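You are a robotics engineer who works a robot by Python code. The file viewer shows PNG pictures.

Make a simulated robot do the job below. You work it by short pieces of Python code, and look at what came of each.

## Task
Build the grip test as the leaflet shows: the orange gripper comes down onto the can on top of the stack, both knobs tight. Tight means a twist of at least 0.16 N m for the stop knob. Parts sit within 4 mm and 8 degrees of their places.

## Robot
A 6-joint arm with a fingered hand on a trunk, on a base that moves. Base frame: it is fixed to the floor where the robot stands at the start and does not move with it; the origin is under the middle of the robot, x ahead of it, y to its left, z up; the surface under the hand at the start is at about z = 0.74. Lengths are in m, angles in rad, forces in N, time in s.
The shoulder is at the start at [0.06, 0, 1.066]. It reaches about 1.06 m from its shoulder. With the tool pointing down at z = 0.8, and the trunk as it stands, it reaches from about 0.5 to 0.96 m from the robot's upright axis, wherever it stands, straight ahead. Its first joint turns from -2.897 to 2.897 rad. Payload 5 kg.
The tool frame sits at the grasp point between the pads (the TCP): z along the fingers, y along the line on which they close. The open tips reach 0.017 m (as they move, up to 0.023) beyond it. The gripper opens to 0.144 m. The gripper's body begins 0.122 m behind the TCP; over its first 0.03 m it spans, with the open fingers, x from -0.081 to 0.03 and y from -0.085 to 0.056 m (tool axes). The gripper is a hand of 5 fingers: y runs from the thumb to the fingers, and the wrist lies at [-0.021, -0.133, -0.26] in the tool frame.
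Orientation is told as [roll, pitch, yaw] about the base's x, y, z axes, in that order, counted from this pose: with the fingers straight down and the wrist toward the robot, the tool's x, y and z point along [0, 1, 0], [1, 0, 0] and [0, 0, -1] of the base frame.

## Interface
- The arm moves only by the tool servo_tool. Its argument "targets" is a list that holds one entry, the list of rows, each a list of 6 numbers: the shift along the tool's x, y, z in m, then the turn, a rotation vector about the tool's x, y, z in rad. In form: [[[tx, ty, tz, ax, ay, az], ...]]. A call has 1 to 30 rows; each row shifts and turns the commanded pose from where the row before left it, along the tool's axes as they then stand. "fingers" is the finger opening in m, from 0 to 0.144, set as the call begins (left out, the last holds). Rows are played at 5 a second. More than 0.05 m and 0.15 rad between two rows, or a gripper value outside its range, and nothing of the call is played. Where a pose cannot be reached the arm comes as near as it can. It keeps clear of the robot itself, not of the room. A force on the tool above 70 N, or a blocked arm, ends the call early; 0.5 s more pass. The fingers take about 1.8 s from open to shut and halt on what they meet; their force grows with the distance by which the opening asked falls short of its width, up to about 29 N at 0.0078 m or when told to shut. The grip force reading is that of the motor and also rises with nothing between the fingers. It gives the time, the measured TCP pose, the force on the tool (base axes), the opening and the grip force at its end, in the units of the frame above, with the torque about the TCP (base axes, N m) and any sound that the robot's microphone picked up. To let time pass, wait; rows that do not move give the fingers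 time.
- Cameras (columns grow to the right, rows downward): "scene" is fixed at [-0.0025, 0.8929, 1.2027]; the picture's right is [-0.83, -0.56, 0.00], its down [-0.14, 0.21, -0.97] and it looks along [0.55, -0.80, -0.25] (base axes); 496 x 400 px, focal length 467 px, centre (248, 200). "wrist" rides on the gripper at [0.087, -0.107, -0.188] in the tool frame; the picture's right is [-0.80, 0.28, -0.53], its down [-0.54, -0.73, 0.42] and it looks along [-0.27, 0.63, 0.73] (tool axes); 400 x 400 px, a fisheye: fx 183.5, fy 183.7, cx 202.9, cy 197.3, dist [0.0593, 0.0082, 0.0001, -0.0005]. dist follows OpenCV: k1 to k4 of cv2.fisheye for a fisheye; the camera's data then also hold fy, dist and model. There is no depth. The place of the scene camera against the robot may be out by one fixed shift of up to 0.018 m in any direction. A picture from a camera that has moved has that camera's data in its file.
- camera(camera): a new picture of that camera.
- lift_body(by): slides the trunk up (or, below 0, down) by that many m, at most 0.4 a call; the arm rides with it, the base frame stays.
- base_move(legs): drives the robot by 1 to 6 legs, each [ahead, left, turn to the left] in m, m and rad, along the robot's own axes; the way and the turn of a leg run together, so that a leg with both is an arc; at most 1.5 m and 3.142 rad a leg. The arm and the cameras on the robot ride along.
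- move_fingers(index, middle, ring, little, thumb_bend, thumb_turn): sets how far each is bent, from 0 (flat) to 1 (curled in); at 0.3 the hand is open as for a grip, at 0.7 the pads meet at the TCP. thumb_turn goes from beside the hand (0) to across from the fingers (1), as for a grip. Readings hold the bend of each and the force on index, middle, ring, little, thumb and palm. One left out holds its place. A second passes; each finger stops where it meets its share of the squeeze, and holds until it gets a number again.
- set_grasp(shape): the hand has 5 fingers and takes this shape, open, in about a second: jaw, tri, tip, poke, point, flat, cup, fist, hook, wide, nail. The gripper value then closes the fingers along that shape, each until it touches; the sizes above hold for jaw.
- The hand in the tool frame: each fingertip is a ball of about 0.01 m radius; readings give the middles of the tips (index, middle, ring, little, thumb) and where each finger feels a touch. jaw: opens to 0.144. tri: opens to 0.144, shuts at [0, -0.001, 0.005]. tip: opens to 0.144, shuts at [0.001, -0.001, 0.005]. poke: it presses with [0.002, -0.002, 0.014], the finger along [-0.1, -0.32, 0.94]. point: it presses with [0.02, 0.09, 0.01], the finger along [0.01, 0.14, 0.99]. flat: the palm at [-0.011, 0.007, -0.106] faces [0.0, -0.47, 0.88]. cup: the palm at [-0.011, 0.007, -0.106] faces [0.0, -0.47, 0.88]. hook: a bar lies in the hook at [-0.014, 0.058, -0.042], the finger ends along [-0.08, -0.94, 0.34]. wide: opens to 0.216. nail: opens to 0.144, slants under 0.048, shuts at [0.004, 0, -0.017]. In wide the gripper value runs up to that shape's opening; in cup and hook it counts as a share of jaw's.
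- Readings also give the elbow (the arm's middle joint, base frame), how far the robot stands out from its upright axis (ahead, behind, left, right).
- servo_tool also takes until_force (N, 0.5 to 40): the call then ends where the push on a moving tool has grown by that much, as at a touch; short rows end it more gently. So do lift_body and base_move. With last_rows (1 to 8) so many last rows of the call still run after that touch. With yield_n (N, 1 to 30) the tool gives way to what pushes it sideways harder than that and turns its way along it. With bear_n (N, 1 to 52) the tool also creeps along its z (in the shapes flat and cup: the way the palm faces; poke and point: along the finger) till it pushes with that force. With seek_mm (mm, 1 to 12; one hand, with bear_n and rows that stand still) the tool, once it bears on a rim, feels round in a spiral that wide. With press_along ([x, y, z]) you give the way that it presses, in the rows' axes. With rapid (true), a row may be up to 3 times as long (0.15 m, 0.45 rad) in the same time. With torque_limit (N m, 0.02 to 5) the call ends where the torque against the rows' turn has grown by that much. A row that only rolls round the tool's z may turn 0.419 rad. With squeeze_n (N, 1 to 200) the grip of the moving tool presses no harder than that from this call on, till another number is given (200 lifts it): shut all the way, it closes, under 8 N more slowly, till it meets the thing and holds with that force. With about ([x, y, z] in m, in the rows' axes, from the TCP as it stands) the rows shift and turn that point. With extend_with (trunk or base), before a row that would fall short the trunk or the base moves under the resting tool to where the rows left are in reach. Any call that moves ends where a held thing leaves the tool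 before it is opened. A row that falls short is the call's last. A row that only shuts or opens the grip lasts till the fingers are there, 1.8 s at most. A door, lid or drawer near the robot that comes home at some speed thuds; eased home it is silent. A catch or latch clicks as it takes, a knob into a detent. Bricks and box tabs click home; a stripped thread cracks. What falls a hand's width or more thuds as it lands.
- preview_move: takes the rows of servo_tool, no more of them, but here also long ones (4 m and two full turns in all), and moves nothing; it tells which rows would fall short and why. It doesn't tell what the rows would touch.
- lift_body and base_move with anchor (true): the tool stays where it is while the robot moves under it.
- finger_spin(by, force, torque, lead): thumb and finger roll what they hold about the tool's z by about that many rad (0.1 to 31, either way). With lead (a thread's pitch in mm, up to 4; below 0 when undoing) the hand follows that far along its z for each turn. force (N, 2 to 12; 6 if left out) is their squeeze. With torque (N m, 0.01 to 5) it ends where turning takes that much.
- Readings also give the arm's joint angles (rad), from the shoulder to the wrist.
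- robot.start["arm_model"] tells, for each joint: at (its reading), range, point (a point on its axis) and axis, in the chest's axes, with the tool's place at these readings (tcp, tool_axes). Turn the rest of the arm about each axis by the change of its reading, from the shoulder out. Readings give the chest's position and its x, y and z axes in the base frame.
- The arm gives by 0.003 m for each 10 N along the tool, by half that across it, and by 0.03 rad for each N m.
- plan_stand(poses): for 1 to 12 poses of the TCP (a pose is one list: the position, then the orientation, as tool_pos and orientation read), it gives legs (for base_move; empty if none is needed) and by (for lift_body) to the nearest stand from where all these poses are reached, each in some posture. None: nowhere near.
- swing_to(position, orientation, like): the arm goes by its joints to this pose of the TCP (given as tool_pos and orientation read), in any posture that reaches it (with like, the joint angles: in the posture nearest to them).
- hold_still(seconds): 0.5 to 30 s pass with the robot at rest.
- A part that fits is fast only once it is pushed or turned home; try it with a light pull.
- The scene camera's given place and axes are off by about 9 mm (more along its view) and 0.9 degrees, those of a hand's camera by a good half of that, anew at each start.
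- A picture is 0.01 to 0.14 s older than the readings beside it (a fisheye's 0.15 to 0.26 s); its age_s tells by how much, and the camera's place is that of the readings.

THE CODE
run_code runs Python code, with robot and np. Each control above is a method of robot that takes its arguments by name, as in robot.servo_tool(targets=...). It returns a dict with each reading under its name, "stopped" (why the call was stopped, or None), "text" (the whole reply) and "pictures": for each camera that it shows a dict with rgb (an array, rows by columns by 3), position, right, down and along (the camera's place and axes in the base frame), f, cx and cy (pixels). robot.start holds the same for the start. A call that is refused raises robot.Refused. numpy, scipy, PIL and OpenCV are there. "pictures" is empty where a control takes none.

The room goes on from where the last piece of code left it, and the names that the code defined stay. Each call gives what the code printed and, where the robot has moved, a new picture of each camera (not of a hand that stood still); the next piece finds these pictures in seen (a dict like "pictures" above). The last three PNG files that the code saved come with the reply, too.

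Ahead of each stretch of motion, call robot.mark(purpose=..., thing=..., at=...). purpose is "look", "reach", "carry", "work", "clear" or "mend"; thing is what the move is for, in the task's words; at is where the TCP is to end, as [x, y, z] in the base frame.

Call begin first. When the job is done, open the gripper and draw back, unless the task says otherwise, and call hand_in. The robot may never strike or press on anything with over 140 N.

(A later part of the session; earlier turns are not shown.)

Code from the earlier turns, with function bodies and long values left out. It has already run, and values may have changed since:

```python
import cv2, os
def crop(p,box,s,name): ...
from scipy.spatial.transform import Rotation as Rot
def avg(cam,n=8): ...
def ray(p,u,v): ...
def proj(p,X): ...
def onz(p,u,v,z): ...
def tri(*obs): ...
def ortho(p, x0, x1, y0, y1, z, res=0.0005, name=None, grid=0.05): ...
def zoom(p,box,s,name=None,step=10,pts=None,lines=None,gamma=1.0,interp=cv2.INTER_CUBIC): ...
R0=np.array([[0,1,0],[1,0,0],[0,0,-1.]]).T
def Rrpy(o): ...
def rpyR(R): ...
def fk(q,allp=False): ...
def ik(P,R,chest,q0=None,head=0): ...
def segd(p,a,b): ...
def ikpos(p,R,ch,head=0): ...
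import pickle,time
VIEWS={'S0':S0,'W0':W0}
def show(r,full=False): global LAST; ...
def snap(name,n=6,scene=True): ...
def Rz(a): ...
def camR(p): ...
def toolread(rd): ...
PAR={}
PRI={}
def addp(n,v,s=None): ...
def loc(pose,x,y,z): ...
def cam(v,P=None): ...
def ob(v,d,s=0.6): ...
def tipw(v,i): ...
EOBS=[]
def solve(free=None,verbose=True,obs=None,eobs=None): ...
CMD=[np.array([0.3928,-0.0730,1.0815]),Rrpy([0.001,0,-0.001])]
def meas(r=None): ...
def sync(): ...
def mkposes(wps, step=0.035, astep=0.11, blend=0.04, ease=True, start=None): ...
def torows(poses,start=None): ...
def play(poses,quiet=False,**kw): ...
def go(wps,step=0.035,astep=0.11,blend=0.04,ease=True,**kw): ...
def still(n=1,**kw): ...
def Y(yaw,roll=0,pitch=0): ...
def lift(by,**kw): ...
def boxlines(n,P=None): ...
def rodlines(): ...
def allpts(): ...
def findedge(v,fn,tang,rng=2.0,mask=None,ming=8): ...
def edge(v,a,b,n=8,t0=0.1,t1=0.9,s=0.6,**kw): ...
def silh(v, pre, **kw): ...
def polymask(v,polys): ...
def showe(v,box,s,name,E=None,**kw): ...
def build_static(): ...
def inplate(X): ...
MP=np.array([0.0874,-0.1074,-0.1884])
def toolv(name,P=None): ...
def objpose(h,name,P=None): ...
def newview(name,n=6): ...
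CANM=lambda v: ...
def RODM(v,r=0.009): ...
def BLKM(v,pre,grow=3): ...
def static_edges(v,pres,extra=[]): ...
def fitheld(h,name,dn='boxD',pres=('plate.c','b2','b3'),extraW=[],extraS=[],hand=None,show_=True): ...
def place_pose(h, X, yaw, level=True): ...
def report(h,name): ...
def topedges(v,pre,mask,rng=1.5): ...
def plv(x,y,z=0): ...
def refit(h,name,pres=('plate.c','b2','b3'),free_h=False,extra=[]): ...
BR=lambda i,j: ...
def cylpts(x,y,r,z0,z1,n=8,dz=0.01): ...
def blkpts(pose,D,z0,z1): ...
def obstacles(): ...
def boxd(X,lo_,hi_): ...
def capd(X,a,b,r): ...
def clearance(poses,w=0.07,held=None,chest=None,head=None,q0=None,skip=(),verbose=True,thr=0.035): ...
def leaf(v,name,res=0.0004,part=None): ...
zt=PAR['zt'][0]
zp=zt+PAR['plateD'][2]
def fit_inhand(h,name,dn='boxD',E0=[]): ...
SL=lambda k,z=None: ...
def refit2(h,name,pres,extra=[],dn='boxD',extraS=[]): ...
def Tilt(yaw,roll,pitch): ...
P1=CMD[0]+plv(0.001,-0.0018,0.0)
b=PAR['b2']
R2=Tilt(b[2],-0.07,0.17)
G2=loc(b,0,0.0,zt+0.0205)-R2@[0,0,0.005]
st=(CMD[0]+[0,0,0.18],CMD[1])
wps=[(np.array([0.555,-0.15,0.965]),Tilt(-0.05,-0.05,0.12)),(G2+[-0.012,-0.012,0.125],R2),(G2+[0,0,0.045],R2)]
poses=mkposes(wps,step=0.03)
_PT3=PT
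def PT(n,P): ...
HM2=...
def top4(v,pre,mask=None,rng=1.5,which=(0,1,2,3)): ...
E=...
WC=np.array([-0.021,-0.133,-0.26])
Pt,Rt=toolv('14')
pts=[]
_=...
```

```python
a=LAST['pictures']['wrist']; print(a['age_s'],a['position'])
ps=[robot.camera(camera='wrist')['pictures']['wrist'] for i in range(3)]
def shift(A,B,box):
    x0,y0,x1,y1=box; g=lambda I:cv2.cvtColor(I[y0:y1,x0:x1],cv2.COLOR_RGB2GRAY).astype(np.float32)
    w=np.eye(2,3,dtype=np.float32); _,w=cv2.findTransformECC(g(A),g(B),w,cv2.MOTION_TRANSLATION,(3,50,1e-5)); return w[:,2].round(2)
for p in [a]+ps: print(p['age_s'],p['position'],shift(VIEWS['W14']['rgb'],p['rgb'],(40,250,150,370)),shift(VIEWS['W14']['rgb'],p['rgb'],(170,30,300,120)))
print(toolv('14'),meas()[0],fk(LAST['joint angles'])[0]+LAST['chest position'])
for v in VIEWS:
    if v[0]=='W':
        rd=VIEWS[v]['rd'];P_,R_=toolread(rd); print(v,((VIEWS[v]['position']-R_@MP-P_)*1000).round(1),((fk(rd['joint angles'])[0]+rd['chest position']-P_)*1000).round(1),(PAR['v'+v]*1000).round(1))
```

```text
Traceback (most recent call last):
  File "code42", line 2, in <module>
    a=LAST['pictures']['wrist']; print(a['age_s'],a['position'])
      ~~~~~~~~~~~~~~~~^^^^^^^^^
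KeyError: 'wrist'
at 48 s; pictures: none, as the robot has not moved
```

```python
ps=[seen['wrist']]+[robot.camera(camera='wrist')['pictures']['wrist'] for i in range(3)]
def shift(A,B,box):
    x0,y0,x1,y1=box; g=lambda I:cv2.cvtColor(I[y0:y1,x0:x1],cv2.COLOR_RGB2GRAY).astype(np.float32)
    w=np.eye(2,3,dtype=np.float32); _,w=cv2.findTransformECC(g(A),g(B),w,cv2.MOTION_TRANSLATION,(3,50,1e-5)); return w[:,2].round(2)
for p in ps: print(p['age_s'],p['position'],shift(VIEWS['W14']['rgb'],p['rgb'],(40,250,150,370)),shift(VIEWS['W14']['rgb'],p['rgb'],(170,30,300,120)))
print(toolv('14'),meas()[0],fk(LAST['joint angles'])[0]+LAST['chest position'])
for v in VIEWS:
    if v[0]=='W':
        rd=VIEWS[v]['rd'];P_,R_=toolread(rd); print(v,((VIEWS[v]['position']-R_@MP-P_)*1000).round(1),((fk(rd['joint angles'])[0]+rd['chest position']-P_)*1000).round(1),(PAR['v'+v]*1000).round(1))
```

```text
0.242 [ 0.5456 -0.0877  1.0068] [-0.01 -0.  ] [-0.  0.]
0.242 [ 0.5456 -0.0877  1.0068] [0.   0.01] [-0.  0.]
0.242 [ 0.5456 -0.0877  1.0068] [-0. -0.] [-0. -0.]
0.242 [ 0.5456 -0.0877  1.0068] [0. 0.] [0. 0.]
(array([ 0.62289792, -0.18362615,  0.81370679]), array([[-0.060696  ,  0.98351489, -0.17033631],
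       [ 0.9958136 ,  0.04798036, -0.07780199],
       [-0.06834662, -0.17434549, -0.98230972]])) [ 0.6259 -0.1836  0.8085] [ 0.62578991 -0.18227224  0.81127104]
W0 [0.1 0.6 1.2] [-1.4  0.4  1.4] [-0.2 -0.2 -1.1 -0.8  1.  -0.1]
W1 [-0.3  1.9  0.1] [-0.5  1.   2.4] [-1.6 -0.2  1.2 -3.7  0.2 -0.5]
W2 [-0.9  0.9 -0.3] [-0.6  0.7  1.6] [-0.4 -0.8  0.4 -0.1  0.2 -1.1]
W3 [-0.5 -0.8  1.1] [-0.1  0.1  2.5] [ 0.1  0.  -0.3 -0.1  0.1  1.3]
W4 [-0.9  0.6 -1.8] [-0.6  2.4  0.6] [ 0.5  0.3  0.5 -0.5 -1.6 -0.2]
W5 [ 0.3  0.2 -1.5] [0.8 0.6 0.9] [ 0.5 -0.   0.4  1.5 -0.8 -1.8]
W6 [-0.2 -0.2 -0.6] [-0.2  0.2  1.8] [-0.3 -0.1 -0.2 -0.2  0.2  1.4]
W7 [-0.6  0.1 -0.6] [0.2 2.8 2.3] [-0.1  1.   0.8  2.  -0.4  0. ]
W8 [-2.9  0.4  1.3] [-1.3  1.4  2. ] [ 1.   0.1 -0.8 -0.3 -0.   1.3]
W9 [-1.1 -0.7  1.6] [-1.6  0.8  1.7] [-0.1 -0.1 -0.8  0.3 -0.2 -0.4]
W10 [-0.6 -0.   1. ] [-1.5  2.1  1.4] [0. 0. 0. 0. 0. 0.]
W11 [ 1.3 -0.9 -0.2] [2.  1.1 0.4] [-1.4 -1.3 -0.  -1.7  0.9 -1.1]
W12 [-0.6 -1.1 -0.2] [ 1.2  1.3 -0.3] [-0.1 -0.3 -0.1 -0.4  0.4 -0.1]
W13 [-0.1  0.7  0.6] [1.4 1.5 1.6] [ 0.1  0.6  0.1  0.5 -0.2  1.1]
W14 [-1.5 -0.6  0.5] [-0.1  1.3  2.8] [-1.5  0.6  4.7  0.3  0.4  0.2]
at 48 s; pictures: none, as the robot has not moved
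```

```python
r=robot.hold_still(seconds=0.5); show(r)
newview('15')
print(VIEWS['W15']['position'],shift(VIEWS['W14']['rgb'],VIEWS['W15']['rgb'],(40,250,150,370)),shift(VIEWS['W14']['rgb'],VIEWS['W15']['rgb'],(170,30,300,120)))
for it in range(2):
    m=polymask('W15',[HM2]+RODM('W15')+BLKM('W15','s2@boxD'))
    E=silh('W15','plate.c',mask=m)+silh('W15','b2',mask=m)+top4('W15','s2@boxD')
    solve(free=['vW15','s2'],obs=[],eobs=E,verbose=it==1)
print('stack2',inplate(PAR['s2'][:3])*1000,PAR['s2'][5]-PAR['plate'][2]); print(toolv('15')[0],CMD[0])
```

```text
t 48.9 pos [0.6259, -0.1837, 0.8089] ori [-0.069, 0.173, 0.048] F [-0.1, 0.2, 0.9] T [-0.04, 0.02, 0.01] w 0.0695 gf 0.0 stopped None
   q [0.438, 0.895, 0.0, 1.164, 0.079, 0.754, -0.894] chest [-0.1381, 0.0983, 1.058] ff [0.0, 0.0, 0.0, 0.0, 0.1, 0.1]
wrist noise 4.898174226980172
scene noise 0.4081560819892473
[ 0.5447 -0.087   1.0077] [-0.08  1.68] [ 2.64 -1.62]
rms 0.7270669493055572 110
vW15 [-0.0002  0.0002 -0.0002  0.0003 -0.0012 -0.0004] +- [0.0004 0.0004 0.0003 0.0012 0.0014 0.0012]
s2 [ 0.4729 -0.1182  0.7903 -0.0016  0.001  -0.2141] +- [0.0004 0.0003 0.0006 0.005  0.0049 0.0047]
stack2 [-1.62966862  0.45438218 48.79802902] 0.004128062417775663
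[ 0.62397424 -0.18317561  0.8098214 ] [ 0.62505204 -0.18404329  0.81187302]
at 49 s; pictures: scene, wrist
```

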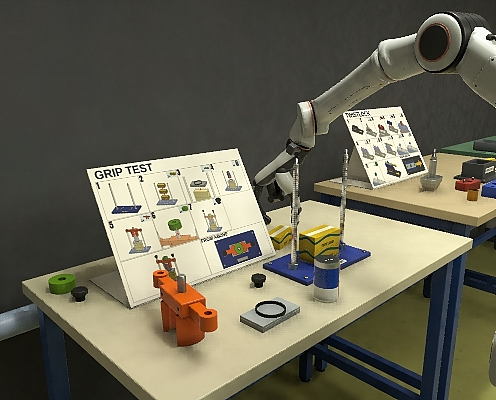

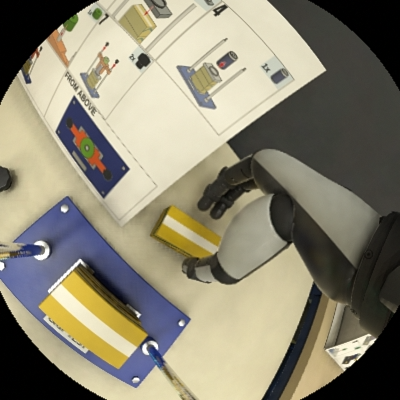

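```python
for v in('W1','W2','W4','W5','W6','W7','W8','W9','W11'): PRI['v'+v]=(np.zeros(6),np.r_[[0.002]*3,[0.003]*3])
PRI['s2']=(PRI['s2'][0],np.r_[0.01,0.01,0.004,0.003,0.003,0.1])
zoom(cam('W15'),(0,185,230,400),6,'a.png',pts=allpts())
def extra15():
    m=polymask('W15',[HM2]+RODM('W15')+BLKM('W15','s2@boxD'))
    E=silh('W15','plate.c',mask=m)+silh('W15','b2',mask=m)+top4('W15','s2@boxD')
    mS=polymask('S15',RODM('S15',0.007)+CANM('S15')); N=lambda i,j,k:'s2@boxD.%d.%d.%d'%(i,j,k)
    for a,b_ in(((1,1,1),(1,-1,1)),((1,-1,1),(-1,-1,1)),((1,1,1),(-1,1,1)),((-1,1,0),(-1,1,1)),((1,1,0),(1,1,1))): E+=edge('S15',N(*a),N(*b_),n=8,mask=mS,rng=1.5,s=0.5)
    return E
t0=time.time()
FREE=[k for k in PAR if k not in('h1','h2','br','s1','vW10','vW11','vW12','vW13','vW14')]
EOBS[:]=build_static()+extra15(); solve(free=FREE,verbose=True)
print(time.time()-t0); print('stack2',inplate(PAR['s2'][:3])*1000,PAR['s2'][5]-PAR['plate'][2])
```

```text
rms 0.5239210988747095 1549
dW [-0.0021  0.0013 -0.011  -0.0017  0.0039 -0.0006] +- [0.0012 0.0009 0.0016 0.0021 0.0018 0.0024]
dS [-0.0046  0.0021  0.0169 -0.0098  0.0061  0.004 ] +- [0.0038 0.0019 0.0028 0.0016 0.0034 0.0014]
zt [0.7409] +- [0.0012]
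plate [ 0.4753 -0.12   -0.2163] +- [0.001  0.0013 0.0034]
plateD [0.1388 0.258  0.0102 0.0559 0.1165 0.0943 0.2739] +- [0.0004 0.0007 0.0004 0.0005 0.0005 0.0004 0.0008]
boxD [0.0487 0.0991 0.0346] +- [0.0002 0.0003 0.0002]
b1 [ 0.3491 -0.0704 -0.3964] +- [0.001  0.0015 0.0058]
b2 [ 0.6246 -0.1849  0.0632] +- [0.0012 0.0013 0.0064]
b3 [ 0.5518  0.1751 -1.2204] +- [0.001  0.0013 0.0038]
gp [ 0.4324  0.1806 -0.1829] +- [0.001  0.0014 0.0053]
gpD [0.059  0.1081 0.0118] +- [0.0005 0.0006 0.0005]
can [0.3772 0.0482 0.0851] +- [0.0011 0.0015 0.0012]
k1 [0.5254 0.0776] +- [0.0014 0.0014]
kH [0.0215] +- [0.0012]
gr [0.5301 0.3214 1.176 ] +- [0.0013 0.0015 0.0052]
grD [0.0451 0.0879 0.0843 0.0856 0.1167] +- [0.0006 0.0008 0.0006 0.0008 0.001 ]
lBR [ 0.5836 -0.0942  0.7456] +- [0.0017 0.0017 0.0021]
lTR [ 0.7275 -0.129   1.0059] +- [0.0022 0.0017 0.0015]
lTL [0.8241 0.2776 1.0059] +- [0.0022 0.0019 0.0016]
lBL [0.6784 0.3102 0.743 ] +- [0.0016 0.0015 0.0018]
vW0 [-0.0003 -0.0004 -0.0005 -0.0009  0.0012 -0.0003] +- [0.0006 0.0006 0.0006 0.0012 0.0013 0.0011]
vW1 [-0.0027 -0.      0.0024 -0.0049 -0.0008 -0.001 ] +- [0.0013 0.0012 0.0011 0.0021 0.0022 0.0014]
vW2 [-0.0006 -0.0013  0.0012  0.0009  0.0003 -0.0009] +- [0.0007 0.0009 0.0008 0.0018 0.0021 0.0014]
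vW3 [ 0.0001  0.     -0.     -0.     -0.0001  0.0012] +- [0.0005 0.0005 0.0005 0.0011 0.0013 0.0012]
vW4 [ 0.0005  0.0008  0.001  -0.0014 -0.0014 -0.0011] +- [0.0008 0.0009 0.0009 0.0019 0.0026 0.0017]
f1 [ 0.3794 -0.0816  0.7408 -0.0133 -0.001  -0.3569] +- [0.0012 0.002  0.0018 0.019  0.0243 0.0112]
vW5 [ 0.0005 -0.0001  0.001   0.002  -0.0006 -0.0023] +- [0.0008 0.001  0.0009 0.0019 0.0025 0.0019]
vW6 [-0.0004 -0.0004  0.      0.0006 -0.0004  0.002 ] +- [0.0007 0.0007 0.0007 0.0018 0.0024 0.0014]
vW7 [-0.0001  0.0009  0.0013  0.0025 -0.0002 -0.    ] +- [0.0007 0.0007 0.0007 0.0019 0.0024 0.0013]
vW8 [ 0.0011 -0.0001 -0.0005  0.0003  0.0002  0.0018] +- [0.0007 0.0007 0.0007 0.0017 0.0024 0.0014]
vW9 [ 0.0003  0.0002 -0.0006  0.0003 -0.0005 -0.0008] +- [0.0014 0.0012 0.0009 0.0026 0.0027 0.0023]
s2 [ 4.736e-01 -1.192e-01  7.887e-01 -4.000e-04  2.000e-04 -2.131e-01] +- [0.001  0.0014 0.0012 0.0027 0.0029 0.0052]
vW15 [ 0.0002  0.0003 -0.0002  0.0001 -0.0008 -0.0003] +- [0.0006 0.0006 0.0005 0.0013 0.0014 0.0012]
20.81841206550598
stack2 [-1.82351055  0.47706678 47.81213417] 0.003178874156716638
at 49 s; pictures: a.png
```

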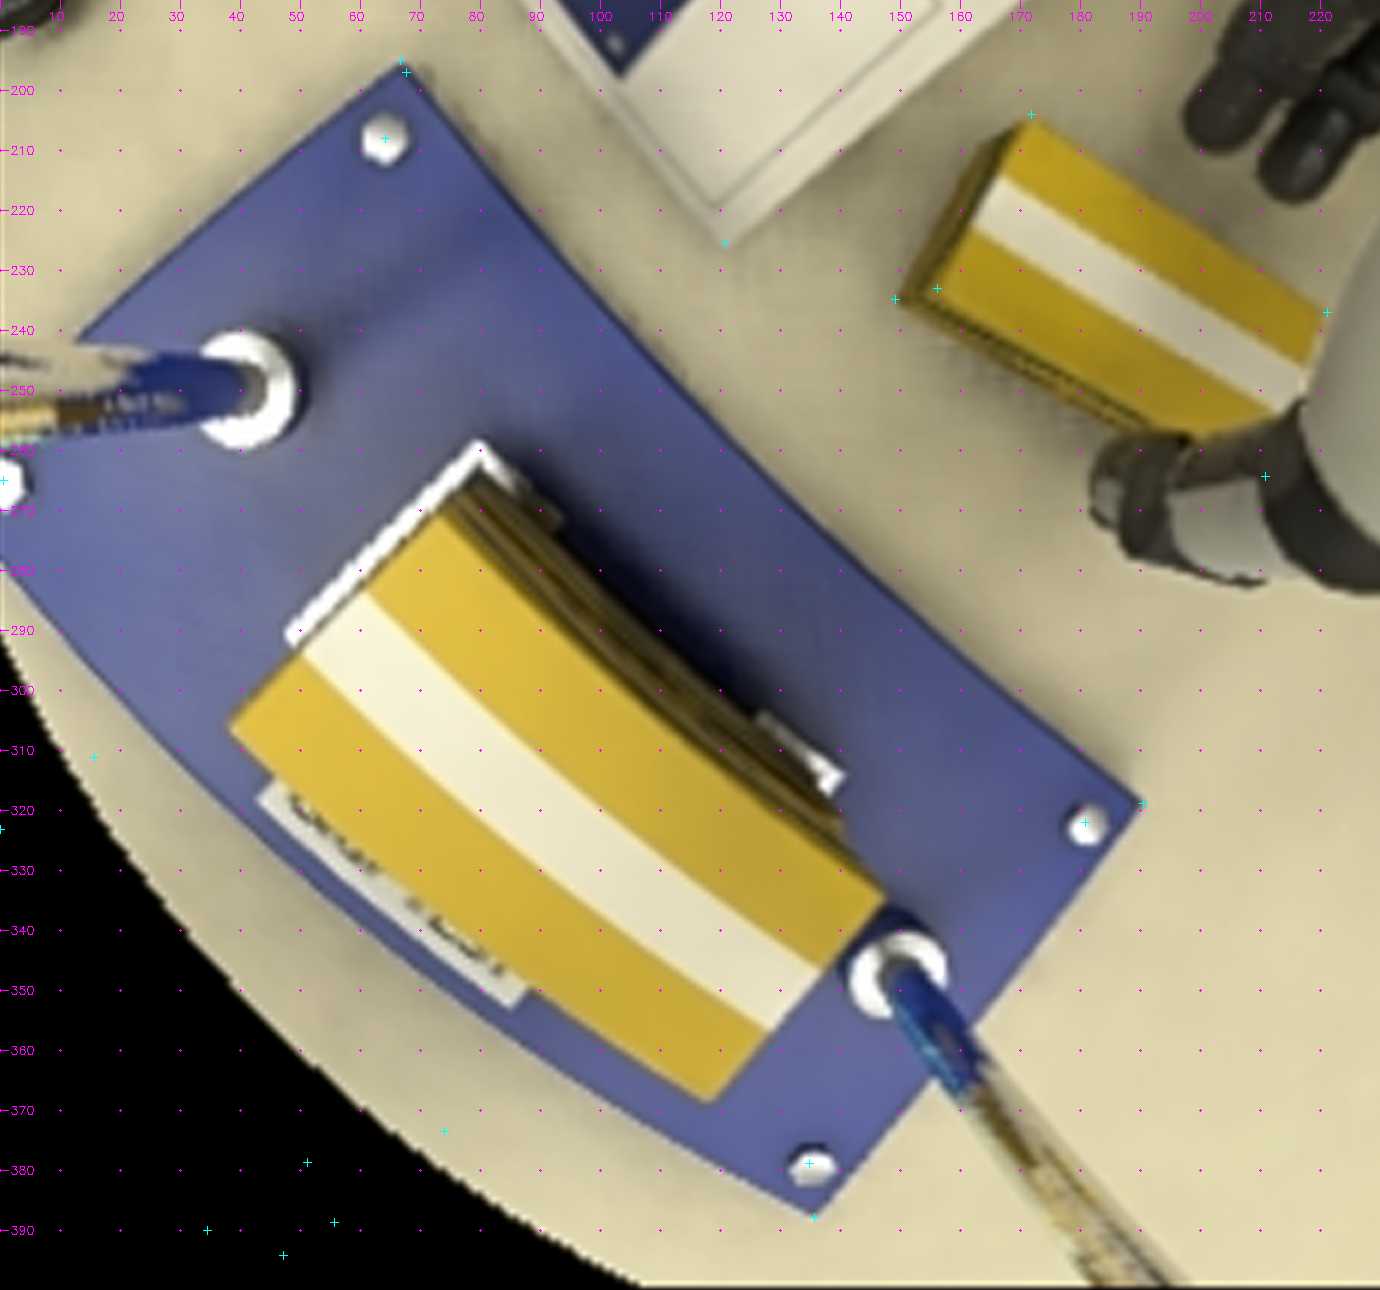

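```python
def resync(name): CMD[0]=toolv(name)[0].copy()
def hold(poses,n=2): return list(poses)+[poses[-1]]*n
resync('15')
zt=PAR['zt'][0]; zp=zt+PAR['plateD'][2]; b=PAR['b2']; pl=PAR['plate']
R2=Tilt(b[2],-0.03,0.11); G2=loc(b,0,0.002,zt+0.020)-R2@[0,0,0.005]; print(G2)
r=play(mkposes([(G2+[0,0,0.02],Tilt(b[2],-0.04,0.125)),(G2,R2)],step=0.012,blend=0.01))
r=still(4,fingers=0.0); print(r['fingertips'])
newview('16')
zoom(cam('S16'),(260,90,380,270),6,'b.png')
```

```text
[ 0.62497957 -0.18269767  0.76584169]
t 50.4 pos [0.6267, -0.1829, 0.7668] ori [-0.027, 0.112, 0.057] F [-0.2, 0.8, 0.4] T [0.02, 0.0, 0.04] w 0.0695 gf 0.1 stopped None
   q [0.463, 0.944, 0.0, 1.208, 0.295, 0.644, -1.037] chest [-0.1381, 0.0983, 1.058] ff [0.0, 0.1, 0.0, 0.0, 0.1, 0.1]
   err mm [ 1.7 -0.2  1. ] rot [ 0.003  0.002 -0.003] rows 5
   >> ["joints allow a turn about the tool's z of: [0.175, -0.698]"]
t 52.7 pos [0.6263, -0.1831, 0.7665] ori [-0.027, 0.113, 0.055] F [0.6, -0.9, -0.3] T [-0.02, -0.02, -0.03] w 0.0435 gf 22.1 stopped None
   q [0.463, 0.942, 0.0, 1.211, 0.297, 0.639, -1.037] chest [-0.138, 0.0983, 1.058] ff [10.2, 11.3, 0.0, 0.1, 21.9, 0.1]
   err mm [ 1.3 -0.4  0.7] rot [ 0.003  0.003 -0.005] rows 4
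   >> ['mean force: [-0.09, 0.01, 0.07]', 'touch: [[0.0114, 0.0239, 0.0059], [-0.0123, 0.0242, 0.006], -, -, [0.0003, -0.0261, 0.0033]]', "joints allow a turn about the tool's z of: [0.175, -0.698]"]
[[0.0121, 0.0315, 0.0051], [-0.0127, 0.0307, 0.0054], [-0.0348, -0.0095, -0.0907], [-0.0515, -0.0082, -0.0995], [-0.0002, -0.0341, 0.0043]]
wrist noise 4.897153260033912
scene noise 0.40736811155913977
at 53 s; pictures: scene, wrist, b.png
```

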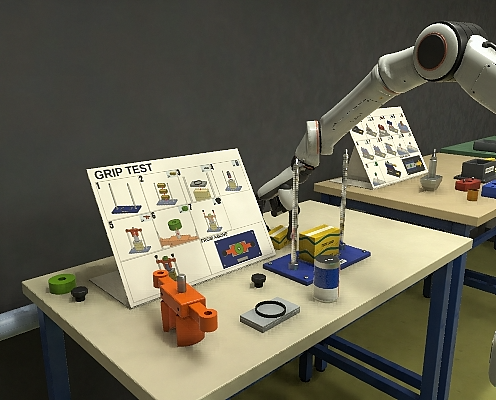

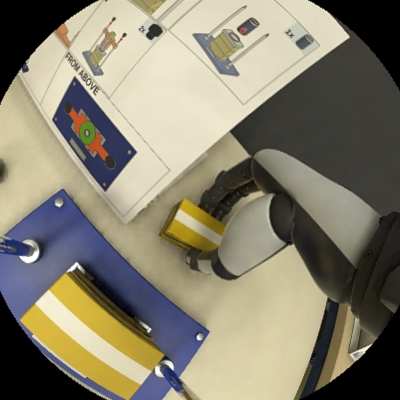

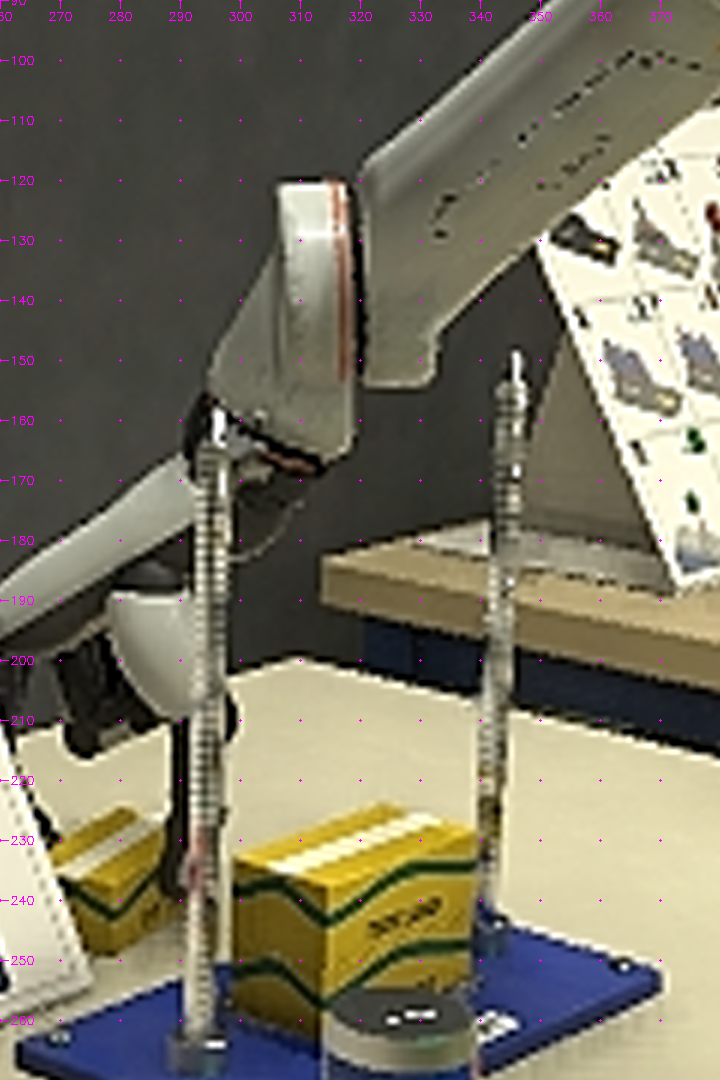

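```python
robot.mark(purpose='carry',thing='third box',at=loc(pl,0,0.002,0.848).tolist())
Rs=Tilt(pl[2],-0.03,0.11); Ph=loc(pl,0,0.002,0.8233+0.020+0.016)-Rs@[0,0,0.005]
GONE=['b3','b2']; STACKTOP=0.8233
wps=[(G2+[-0.005,-0.003,0.11],R2),(loc(pl,0.085,0.0,0.895),Rs),(Ph+[0.01,0,0.022],Rs),(Ph,Rs)]
poses=mkposes(wps,step=0.028,blend=0.03); print(len(poses))
bb,qs=clearance(poses,0.05,held=[([-0.052,-0.028,-0.012],[0.048,0.028,0.028])],thr=0.03); print(qs[-6:].round(2))
```

```text
12
clear: [((0.007, 7), ('rodR', 'palm')), ((0.009, 11), ('stack', 'held')), ((0.01, 0), ('rodR', 'wrist')), ((0.019, 0), ('rodR', 'fore')), ((0.019, 1), ('leaf', 'palm')), ((0.022, 4), ('leaf', 'held')), ((0.022, 11), ('stack', 'tips')), ((0.028, 5), ('leaf', 'fing'))]
q min [ 0.41  0.35  0.    1.22  0.03  0.39 -1.04  0.  ] max [ 0.468  0.915  0.     1.928  0.286  0.774 -0.471  0.   ] max dq [0.02 0.09 0.   0.12 0.06 0.07 0.17 0.  ]
[[ 0.42  0.56  0.    1.54  0.06  0.61 -0.59  0.  ]
 [ 0.41  0.49  0.    1.65  0.03  0.56 -0.49  0.  ]
 [ 0.41  0.42  0.    1.75  0.04  0.51 -0.47  0.  ]
 [ 0.42  0.38  0.    1.84  0.08  0.47 -0.49  0.  ]
 [ 0.43  0.35  0.    1.91  0.12  0.42 -0.52  0.  ]
 [ 0.43  0.35  0.    1.93  0.15  0.39 -0.54  0.  ]]
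at 53 s; pictures: none, as the robot has not moved
```

```python
wps=[(G2+[-0.008,-0.003,0.11],R2),(loc(pl,0.10,0.010,0.905),Rs),(Ph+plv(0.015,0.008,0.028),Rs),(Ph,Rs)]
poses=mkposes(wps,step=0.026,blend=0.025); print(len(poses))
bb,qs=clearance(poses,0.05,held=[([-0.052,-0.028,-0.012],[0.048,0.028,0.028])],thr=0.03)
r=play(hold(poses,3)); print(r['fingertips'])
newview('17')
# in-hand pose as gripped
Pt,Rt=toolv('16'); Ro=Rt.T@Rz(b[2]); e0=np.r_[Rt.T@(np.r_[b[:2],zt]-Pt),Rot.from_matrix(Ro@R0).as_rotvec()]; print(e0.round(4))
addp('h3',e0,np.r_[0.003,0.002,0.002,0.06,0.05,0.03])
zoom(cam('W17'),(130,170,240,290),9,'b.png',lines=boxlines('h3@17@boxD')+boxlines('s2@boxD'))
zoom(cam('S17'),(280,185,360,260),12,'c.png',lines=boxlines('h3@17@boxD')+boxlines('s2@boxD'))
```

```text
14
clear: [((0.008, 0), ('rodR', 'wrist')), ((0.009, 13), ('stack', 'held')), ((0.011, 13), ('rodR', 'palm')), ((0.017, 0), ('rodR', 'fore')), ((0.019, 5), ('leaf', 'held')), ((0.02, 1), ('leaf', 'palm')), ((0.021, 6), ('leaf', 'fing')), ((0.022, 13), ('stack', 'tips')), ((0.027, 6), ('leaf', 'tips'))]
q min [ 0.39  0.35  0.    1.23 -0.02  0.39 -1.04  0.  ] max [ 0.47   0.917  0.     1.928  0.29   0.775 -0.432  0.   ] max dq [0.03 0.08 0.   0.1  0.07 0.06 0.18 0.  ]
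t 56.2 pos [0.4781, -0.1195, 0.8653] ori [-0.027, 0.114, -0.221] F [0.7, 0.7, -1.0] T [-0.01, 0.0, 0.0] w 0.0435 gf 22.3 stopped None
   q [0.433, 0.356, 0.0, 1.918, 0.152, 0.405, -0.543] chest [-0.1384, 0.0987, 1.0587] ff [10.5, 11.0, 0.1, 0.1, 21.6, 0.0]
   err mm [ 1.8 -1.4  1. ] rot [ 0.004  0.003 -0.002] rows 17
   >> ['mean force: [0.09, 0.13, -1.73]', 'touch: [[0.0128, 0.0239, 0.0066], [-0.0121, 0.024, 0.006], -, -, [0.0001, -0.0267, 0.004]]', "joints allow a turn about the tool's z of: [0.0, 0.0]"]
[[0.0121, 0.0315, 0.0051], [-0.0127, 0.0307, 0.0054], [-0.0353, -0.0058, -0.0934], [-0.0522, -0.0085, -0.1003], [-0.0002, -0.0341, 0.0043]]
wrist noise 5.4912842181873005
scene noise 0.40860047043010755
[-0.0006  0.001   0.0248 -0.1134  0.0283 -0.0069]
at 56 s; pictures: scene, wrist, b.png, c.png
```

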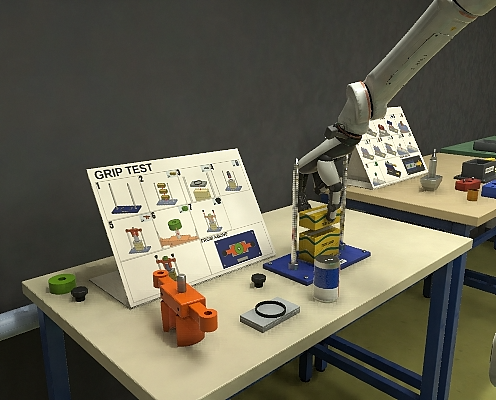

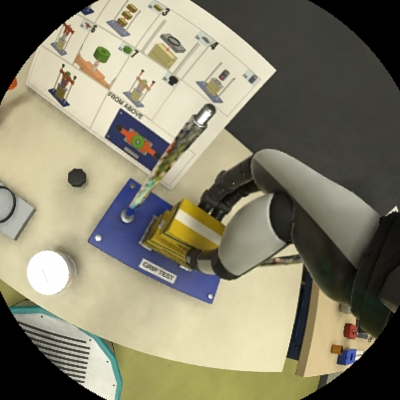

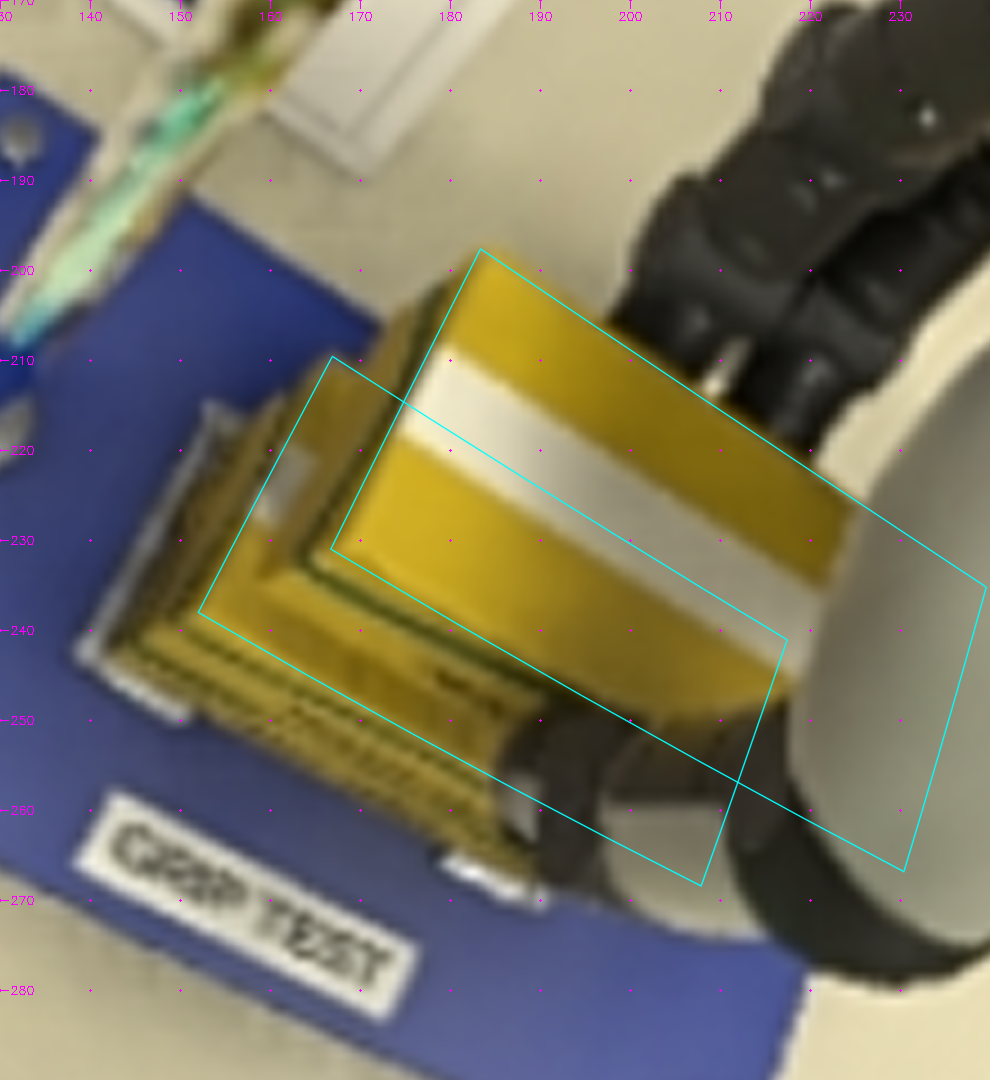

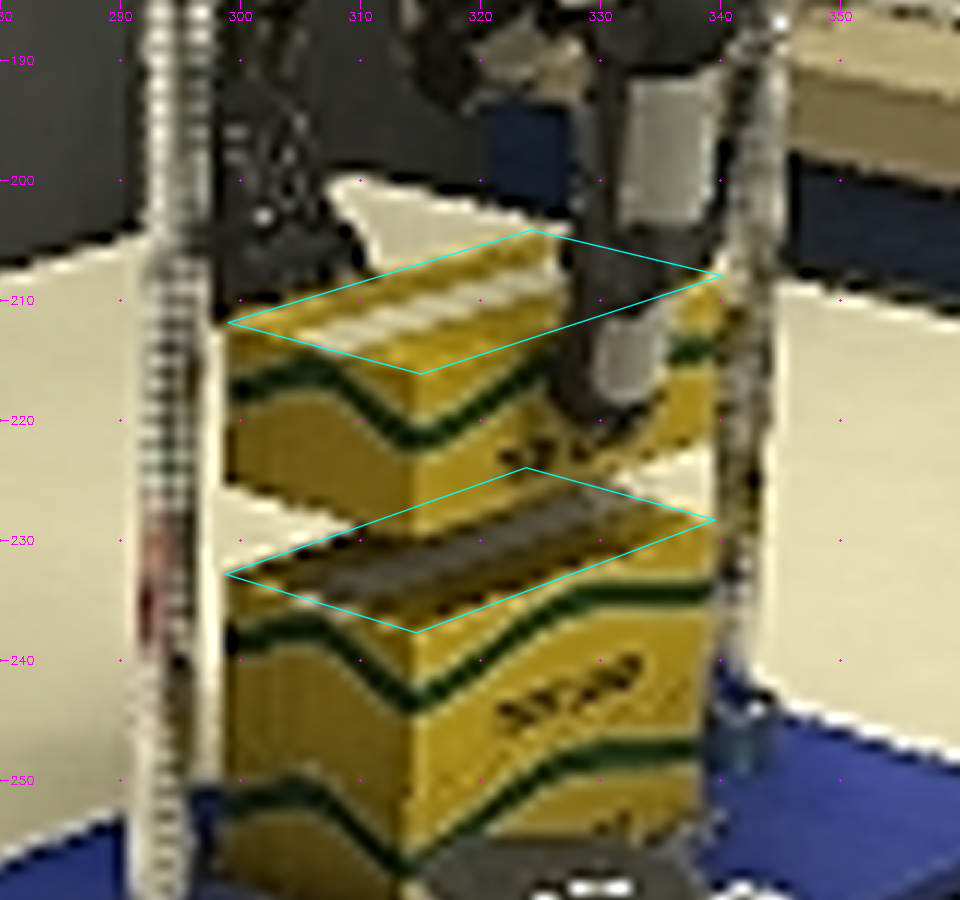

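```python
E=refit2('h3','17',('plate.c',),extra=BLKM('W17','s2@boxD')); o,R=report('h3','17')
print('top',inplate(o+R@[0,0,0.035])*1000)
showe('W17',(130,170,240,290),9,'b.png',E,step=0,lines=boxlines('h3@17@boxD'))
```

```text
rms 0.472470444213332 75
vW17 [-0.     -0.      0.0001 -0.0001 -0.0002  0.0002] +- [0.0004 0.0004 0.0006 0.0012 0.0012 0.0014]
h3 [-0.0005  0.0018  0.0253 -0.0976  0.0428 -0.0134] +- [0.0009 0.0008 0.0008 0.0246 0.019  0.0118]
held at [ 1.  -0.5 99.6] rpy rel plate [0.017 0.015 0.009]
top [  1.57409214  -1.06349563 134.56084365]
at 56 s; pictures: b.png
```

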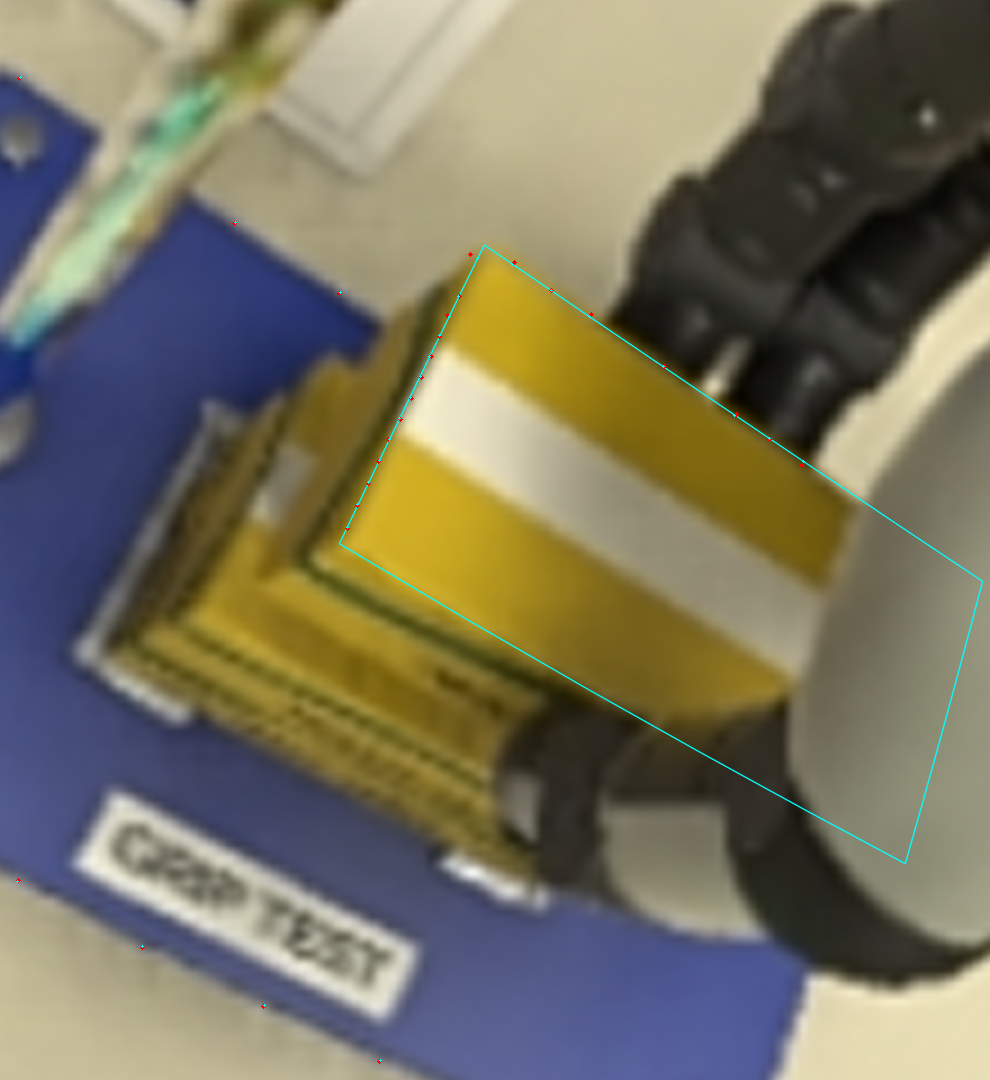

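```python
P1=CMD[0]+plv(-0.0003,0.0005,-0.005); R1=Rz(-0.005)@CMD[1]
r=play([(P1,R1)]+[(P1+[0,0,-z],R1) for z in(0.005,0.009,0.012,0.015,0.018)],until_force=3)
newview('18',4)
E=refit('h3','18',pres=('plate.c',),extra=BLKM('W18','s2@boxD')); report('h3','18')
zoom(cam('S18'),(280,185,360,260),12,'c.png',lines=SL(3))
```

```text
t 57.9 pos [0.4775, -0.1184, 0.8501] ori [-0.027, 0.114, -0.221] F [-0.2, -0.5, 0.1] T [-0.03, 0.01, 0.05] w 0.0435 gf 21.8 stopped stopped in row 6: the force on the tool changed by as much as was asked; the commanded pose now lies on the row's line, as far along as the tool got
   q [0.431, 0.38, 0.0, 1.929, 0.185, 0.365, -0.555] chest [-0.1385, 0.0987, 1.0587] ff [10.4, 11.2, 0.0, 0.1, 22.2, 0.0]
   err mm [ 1.4 -0.9  8.8] rot [0.004 0.003 0.003] rows 6
   >> ['touch: [[0.0115, 0.0236, 0.0066], [-0.0121, 0.0242, 0.0059], -, -, [-0.0006, -0.0258, 0.0035]]', "joints allow a turn about the tool's z of: [0.0, 0.0]", "stopped in row 6: the force on the tool changed by as much as was asked; the commanded pose now lies on the row's line, as far along as the tool got"]
wrist noise 4.924175294737041
scene noise 0.40794438844086023
rms 0.4520917370959451 51
vW18 [-0.0007  0.0005  0.0002  0.0005  0.0007 -0.0002] +- [0.0005 0.0005 0.0006 0.0013 0.0014 0.0014]
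held at [-0.5  0.4 83.7] rpy rel plate [0.017 0.017 0.01 ]
at 58 s; pictures: scene, wrist, c.png
```

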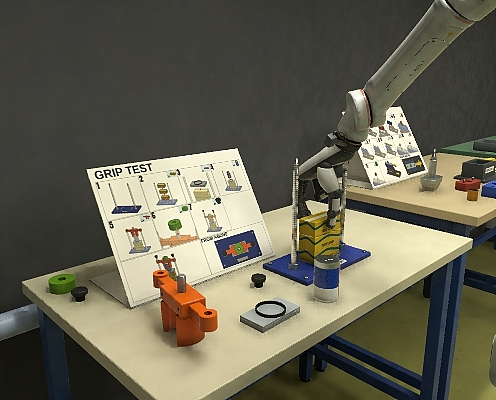

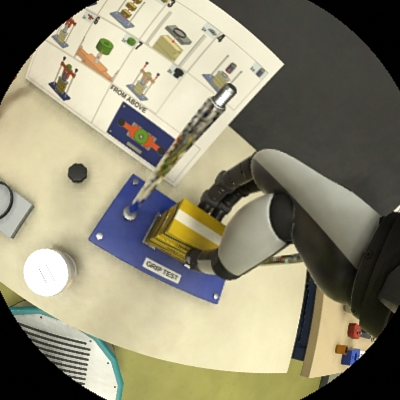

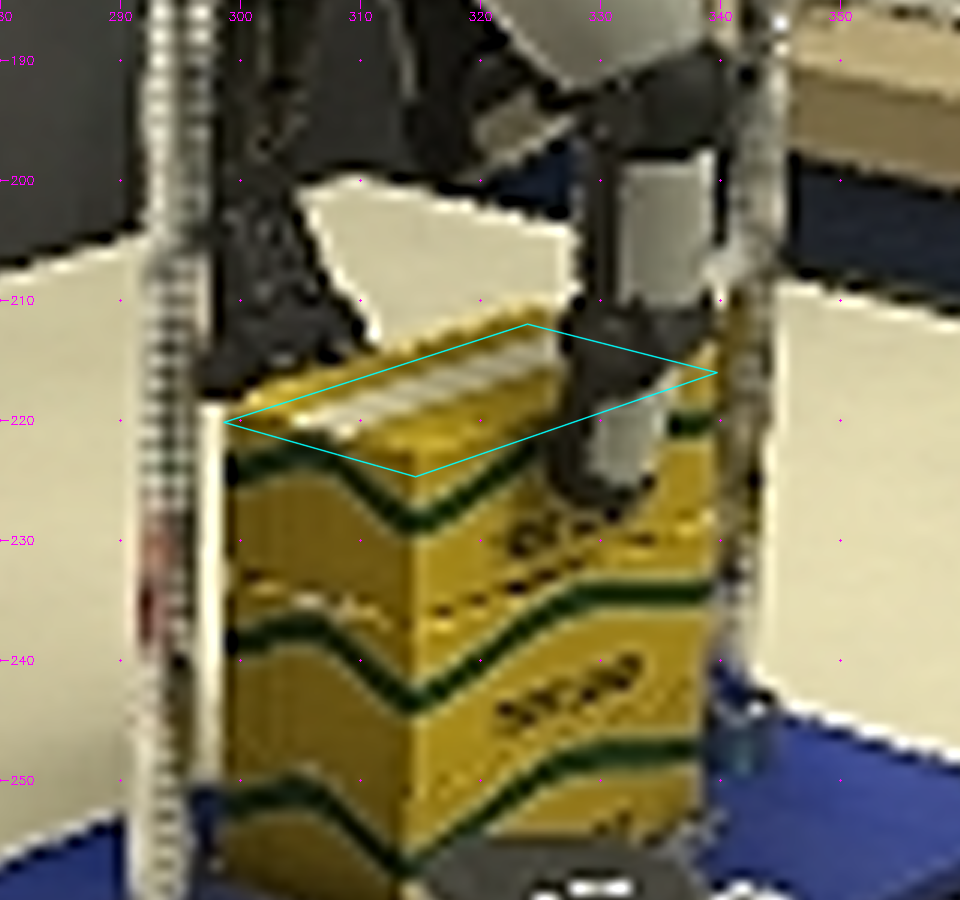

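```python
STACKTOP=0.859; g=PAR['gp']
Gg=loc(g,0,0.002,zt+0.018)
wps=[(CMD[0]+plv(0,0.003,0.05),CMD[1]),(loc(pl,-0.11,0.015,0.965),Y(pl[2])),(loc(pl,-0.115,0.16,0.99),Y(pl[2])),(Gg+[0,0,0.235],Y(g[2]))]
poses=mkposes(wps,step=0.036,blend=0.035); print(len(poses))
bb,qs=clearance(poses,0.08,thr=0.03)
bb,qs=clearance([(Gg+[0,0,z],Y(g[2])) for z in(0.055,0.03,0)],0.08,thr=0.04,chest=[-0.138,0.099,0.878],q0=qs[-1][:7])
```

```text
15
clear: [((0.0, 0), ('stack', 'tips')), ((0.011, 0), ('rodR', 'palm')), ((0.022, 0), ('stack', 'fing'))]
q min [-0.23 -0.21  0.    1.92 -0.66  0.41 -0.69  0.  ] max [0.476 0.353 0.    2.298 0.272 0.609 0.62  0.   ] max dq [0.09 0.11 0.   0.1  0.15 0.04 0.21 0.  ]
clear: [((0.0, 2), ('gp', 'tips')), ((0.017, 2), ('gp', 'fing')), ((0.035, 2), ('can', 'palm'))]
q min [-0.23 -0.09  0.    2.16 -0.77  0.47  0.62  0.  ] max [-0.228 -0.015  0.     2.226 -0.654  0.61   0.832  0.   ] max dq [0.   0.04 0.   0.04 0.08 0.08 0.13 0.  ]
at 58 s; pictures: none, as the robot has not moved
```

```python
robot.mark(purpose='clear',thing='third box',at=(CMD[0]+[0,0,0.05]).tolist())
r=play([(CMD[0]+[0,0,-0.001],CMD[1])]); 
r=still(1,fingers=0.08)
robot.mark(purpose='reach',thing='grey plate',at=Gg.tolist())
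r=go(wps,step=0.036,blend=0.035)
r=lift(-0.18)
newview('19')
zoom(cam('W19'),(110,150,290,310),7,'a.png',lines=boxlines('gp'))
zoom(cam('S19'),(280,195,360,275),12,'c.png',lines=SL(3))
```

```text
t 58.3 pos [0.4773, -0.1184, 0.8499] ori [-0.027, 0.112, -0.221] F [-0.3, 0.1, 2.0] T [-0.04, -0.1, -0.01] w 0.0435 gf 21.9 stopped None
   q [0.431, 0.38, 0.0, 1.93, 0.188, 0.363, -0.557] chest [-0.1386, 0.0987, 1.0587] ff [10.8, 11.5, 0.0, 0.0, 22.4, 0.1]
   err mm [-0.2  0.   0.8] rot [-0.    -0.002  0.   ] rows 1
   >> ['touch: [[0.0118, 0.0241, 0.0066], [-0.0117, 0.024, 0.0057], -, -, [-0.0004, -0.0256, 0.004]]', "joints allow a turn about the tool's z of: [0.0, 0.0]"]
t 60.2 pos [0.4772, -0.1179, 0.8485] ori [-0.027, 0.114, -0.221] F [-1.1, 1.2, 0.2] T [0.02, 0.02, -0.02] w 0.0811 gf 0.0 stopped None
   q [0.431, 0.384, 0.0, 1.929, 0.19, 0.363, -0.559] chest [-0.1385, 0.0987, 1.0587] ff [0.1, 0.0, 0.1, 0.0, 0.0, 0.0]
   err mm [-0.3  0.5 -0.6] rot [0. 0. 0.] rows 1
   >> ['mean force: [0.15, -0.06, 0.64]', "joints allow a turn about the tool's z of: [0.0, 0.0]"]
t 64.4 pos [0.4334, 0.1822, 0.993] ori [-0.006, -0.005, -0.188] F [-0.2, 0.0, 0.3] T [0.02, 0.05, 0.02] w 0.081 gf 0.0 stopped None
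   q [-0.23, -0.089, 0.0, 2.157, -0.67, 0.611, 0.635] chest [-0.1394, 0.0996, 1.0572] ff [0.0, 0.0, 0.0, 0.0, 0.0, 0.0]
   err mm [ 0.6 -0.3 -0.9] rot [-0.007 -0.004 -0.005] rows 15
   >> ["joints allow a turn about the tool's z of: [3.491, -0.175]"]
t 67.1 pos [0.4323, 0.1817, 0.8133] ori [-0.006, -0.005, -0.188] F [-0.5, 0.9, -0.5] T [0.02, 0.02, 0.02] w 0.081 gf 0.0 stopped None
   q [-0.232, -0.087, 0.0, 2.161, -0.675, 0.606, 0.644] chest [-0.14, 0.0989, 0.8805] ff [0.0, 0.1, 0.0, 0.0, 0.0, 0.0]
   err mm [-0.5 -0.8 -0.6]
wrist noise 4.166786327680854
scene noise 0.40732778897849464
at 67 s; pictures: scene, wrist, a.png, c.png
```

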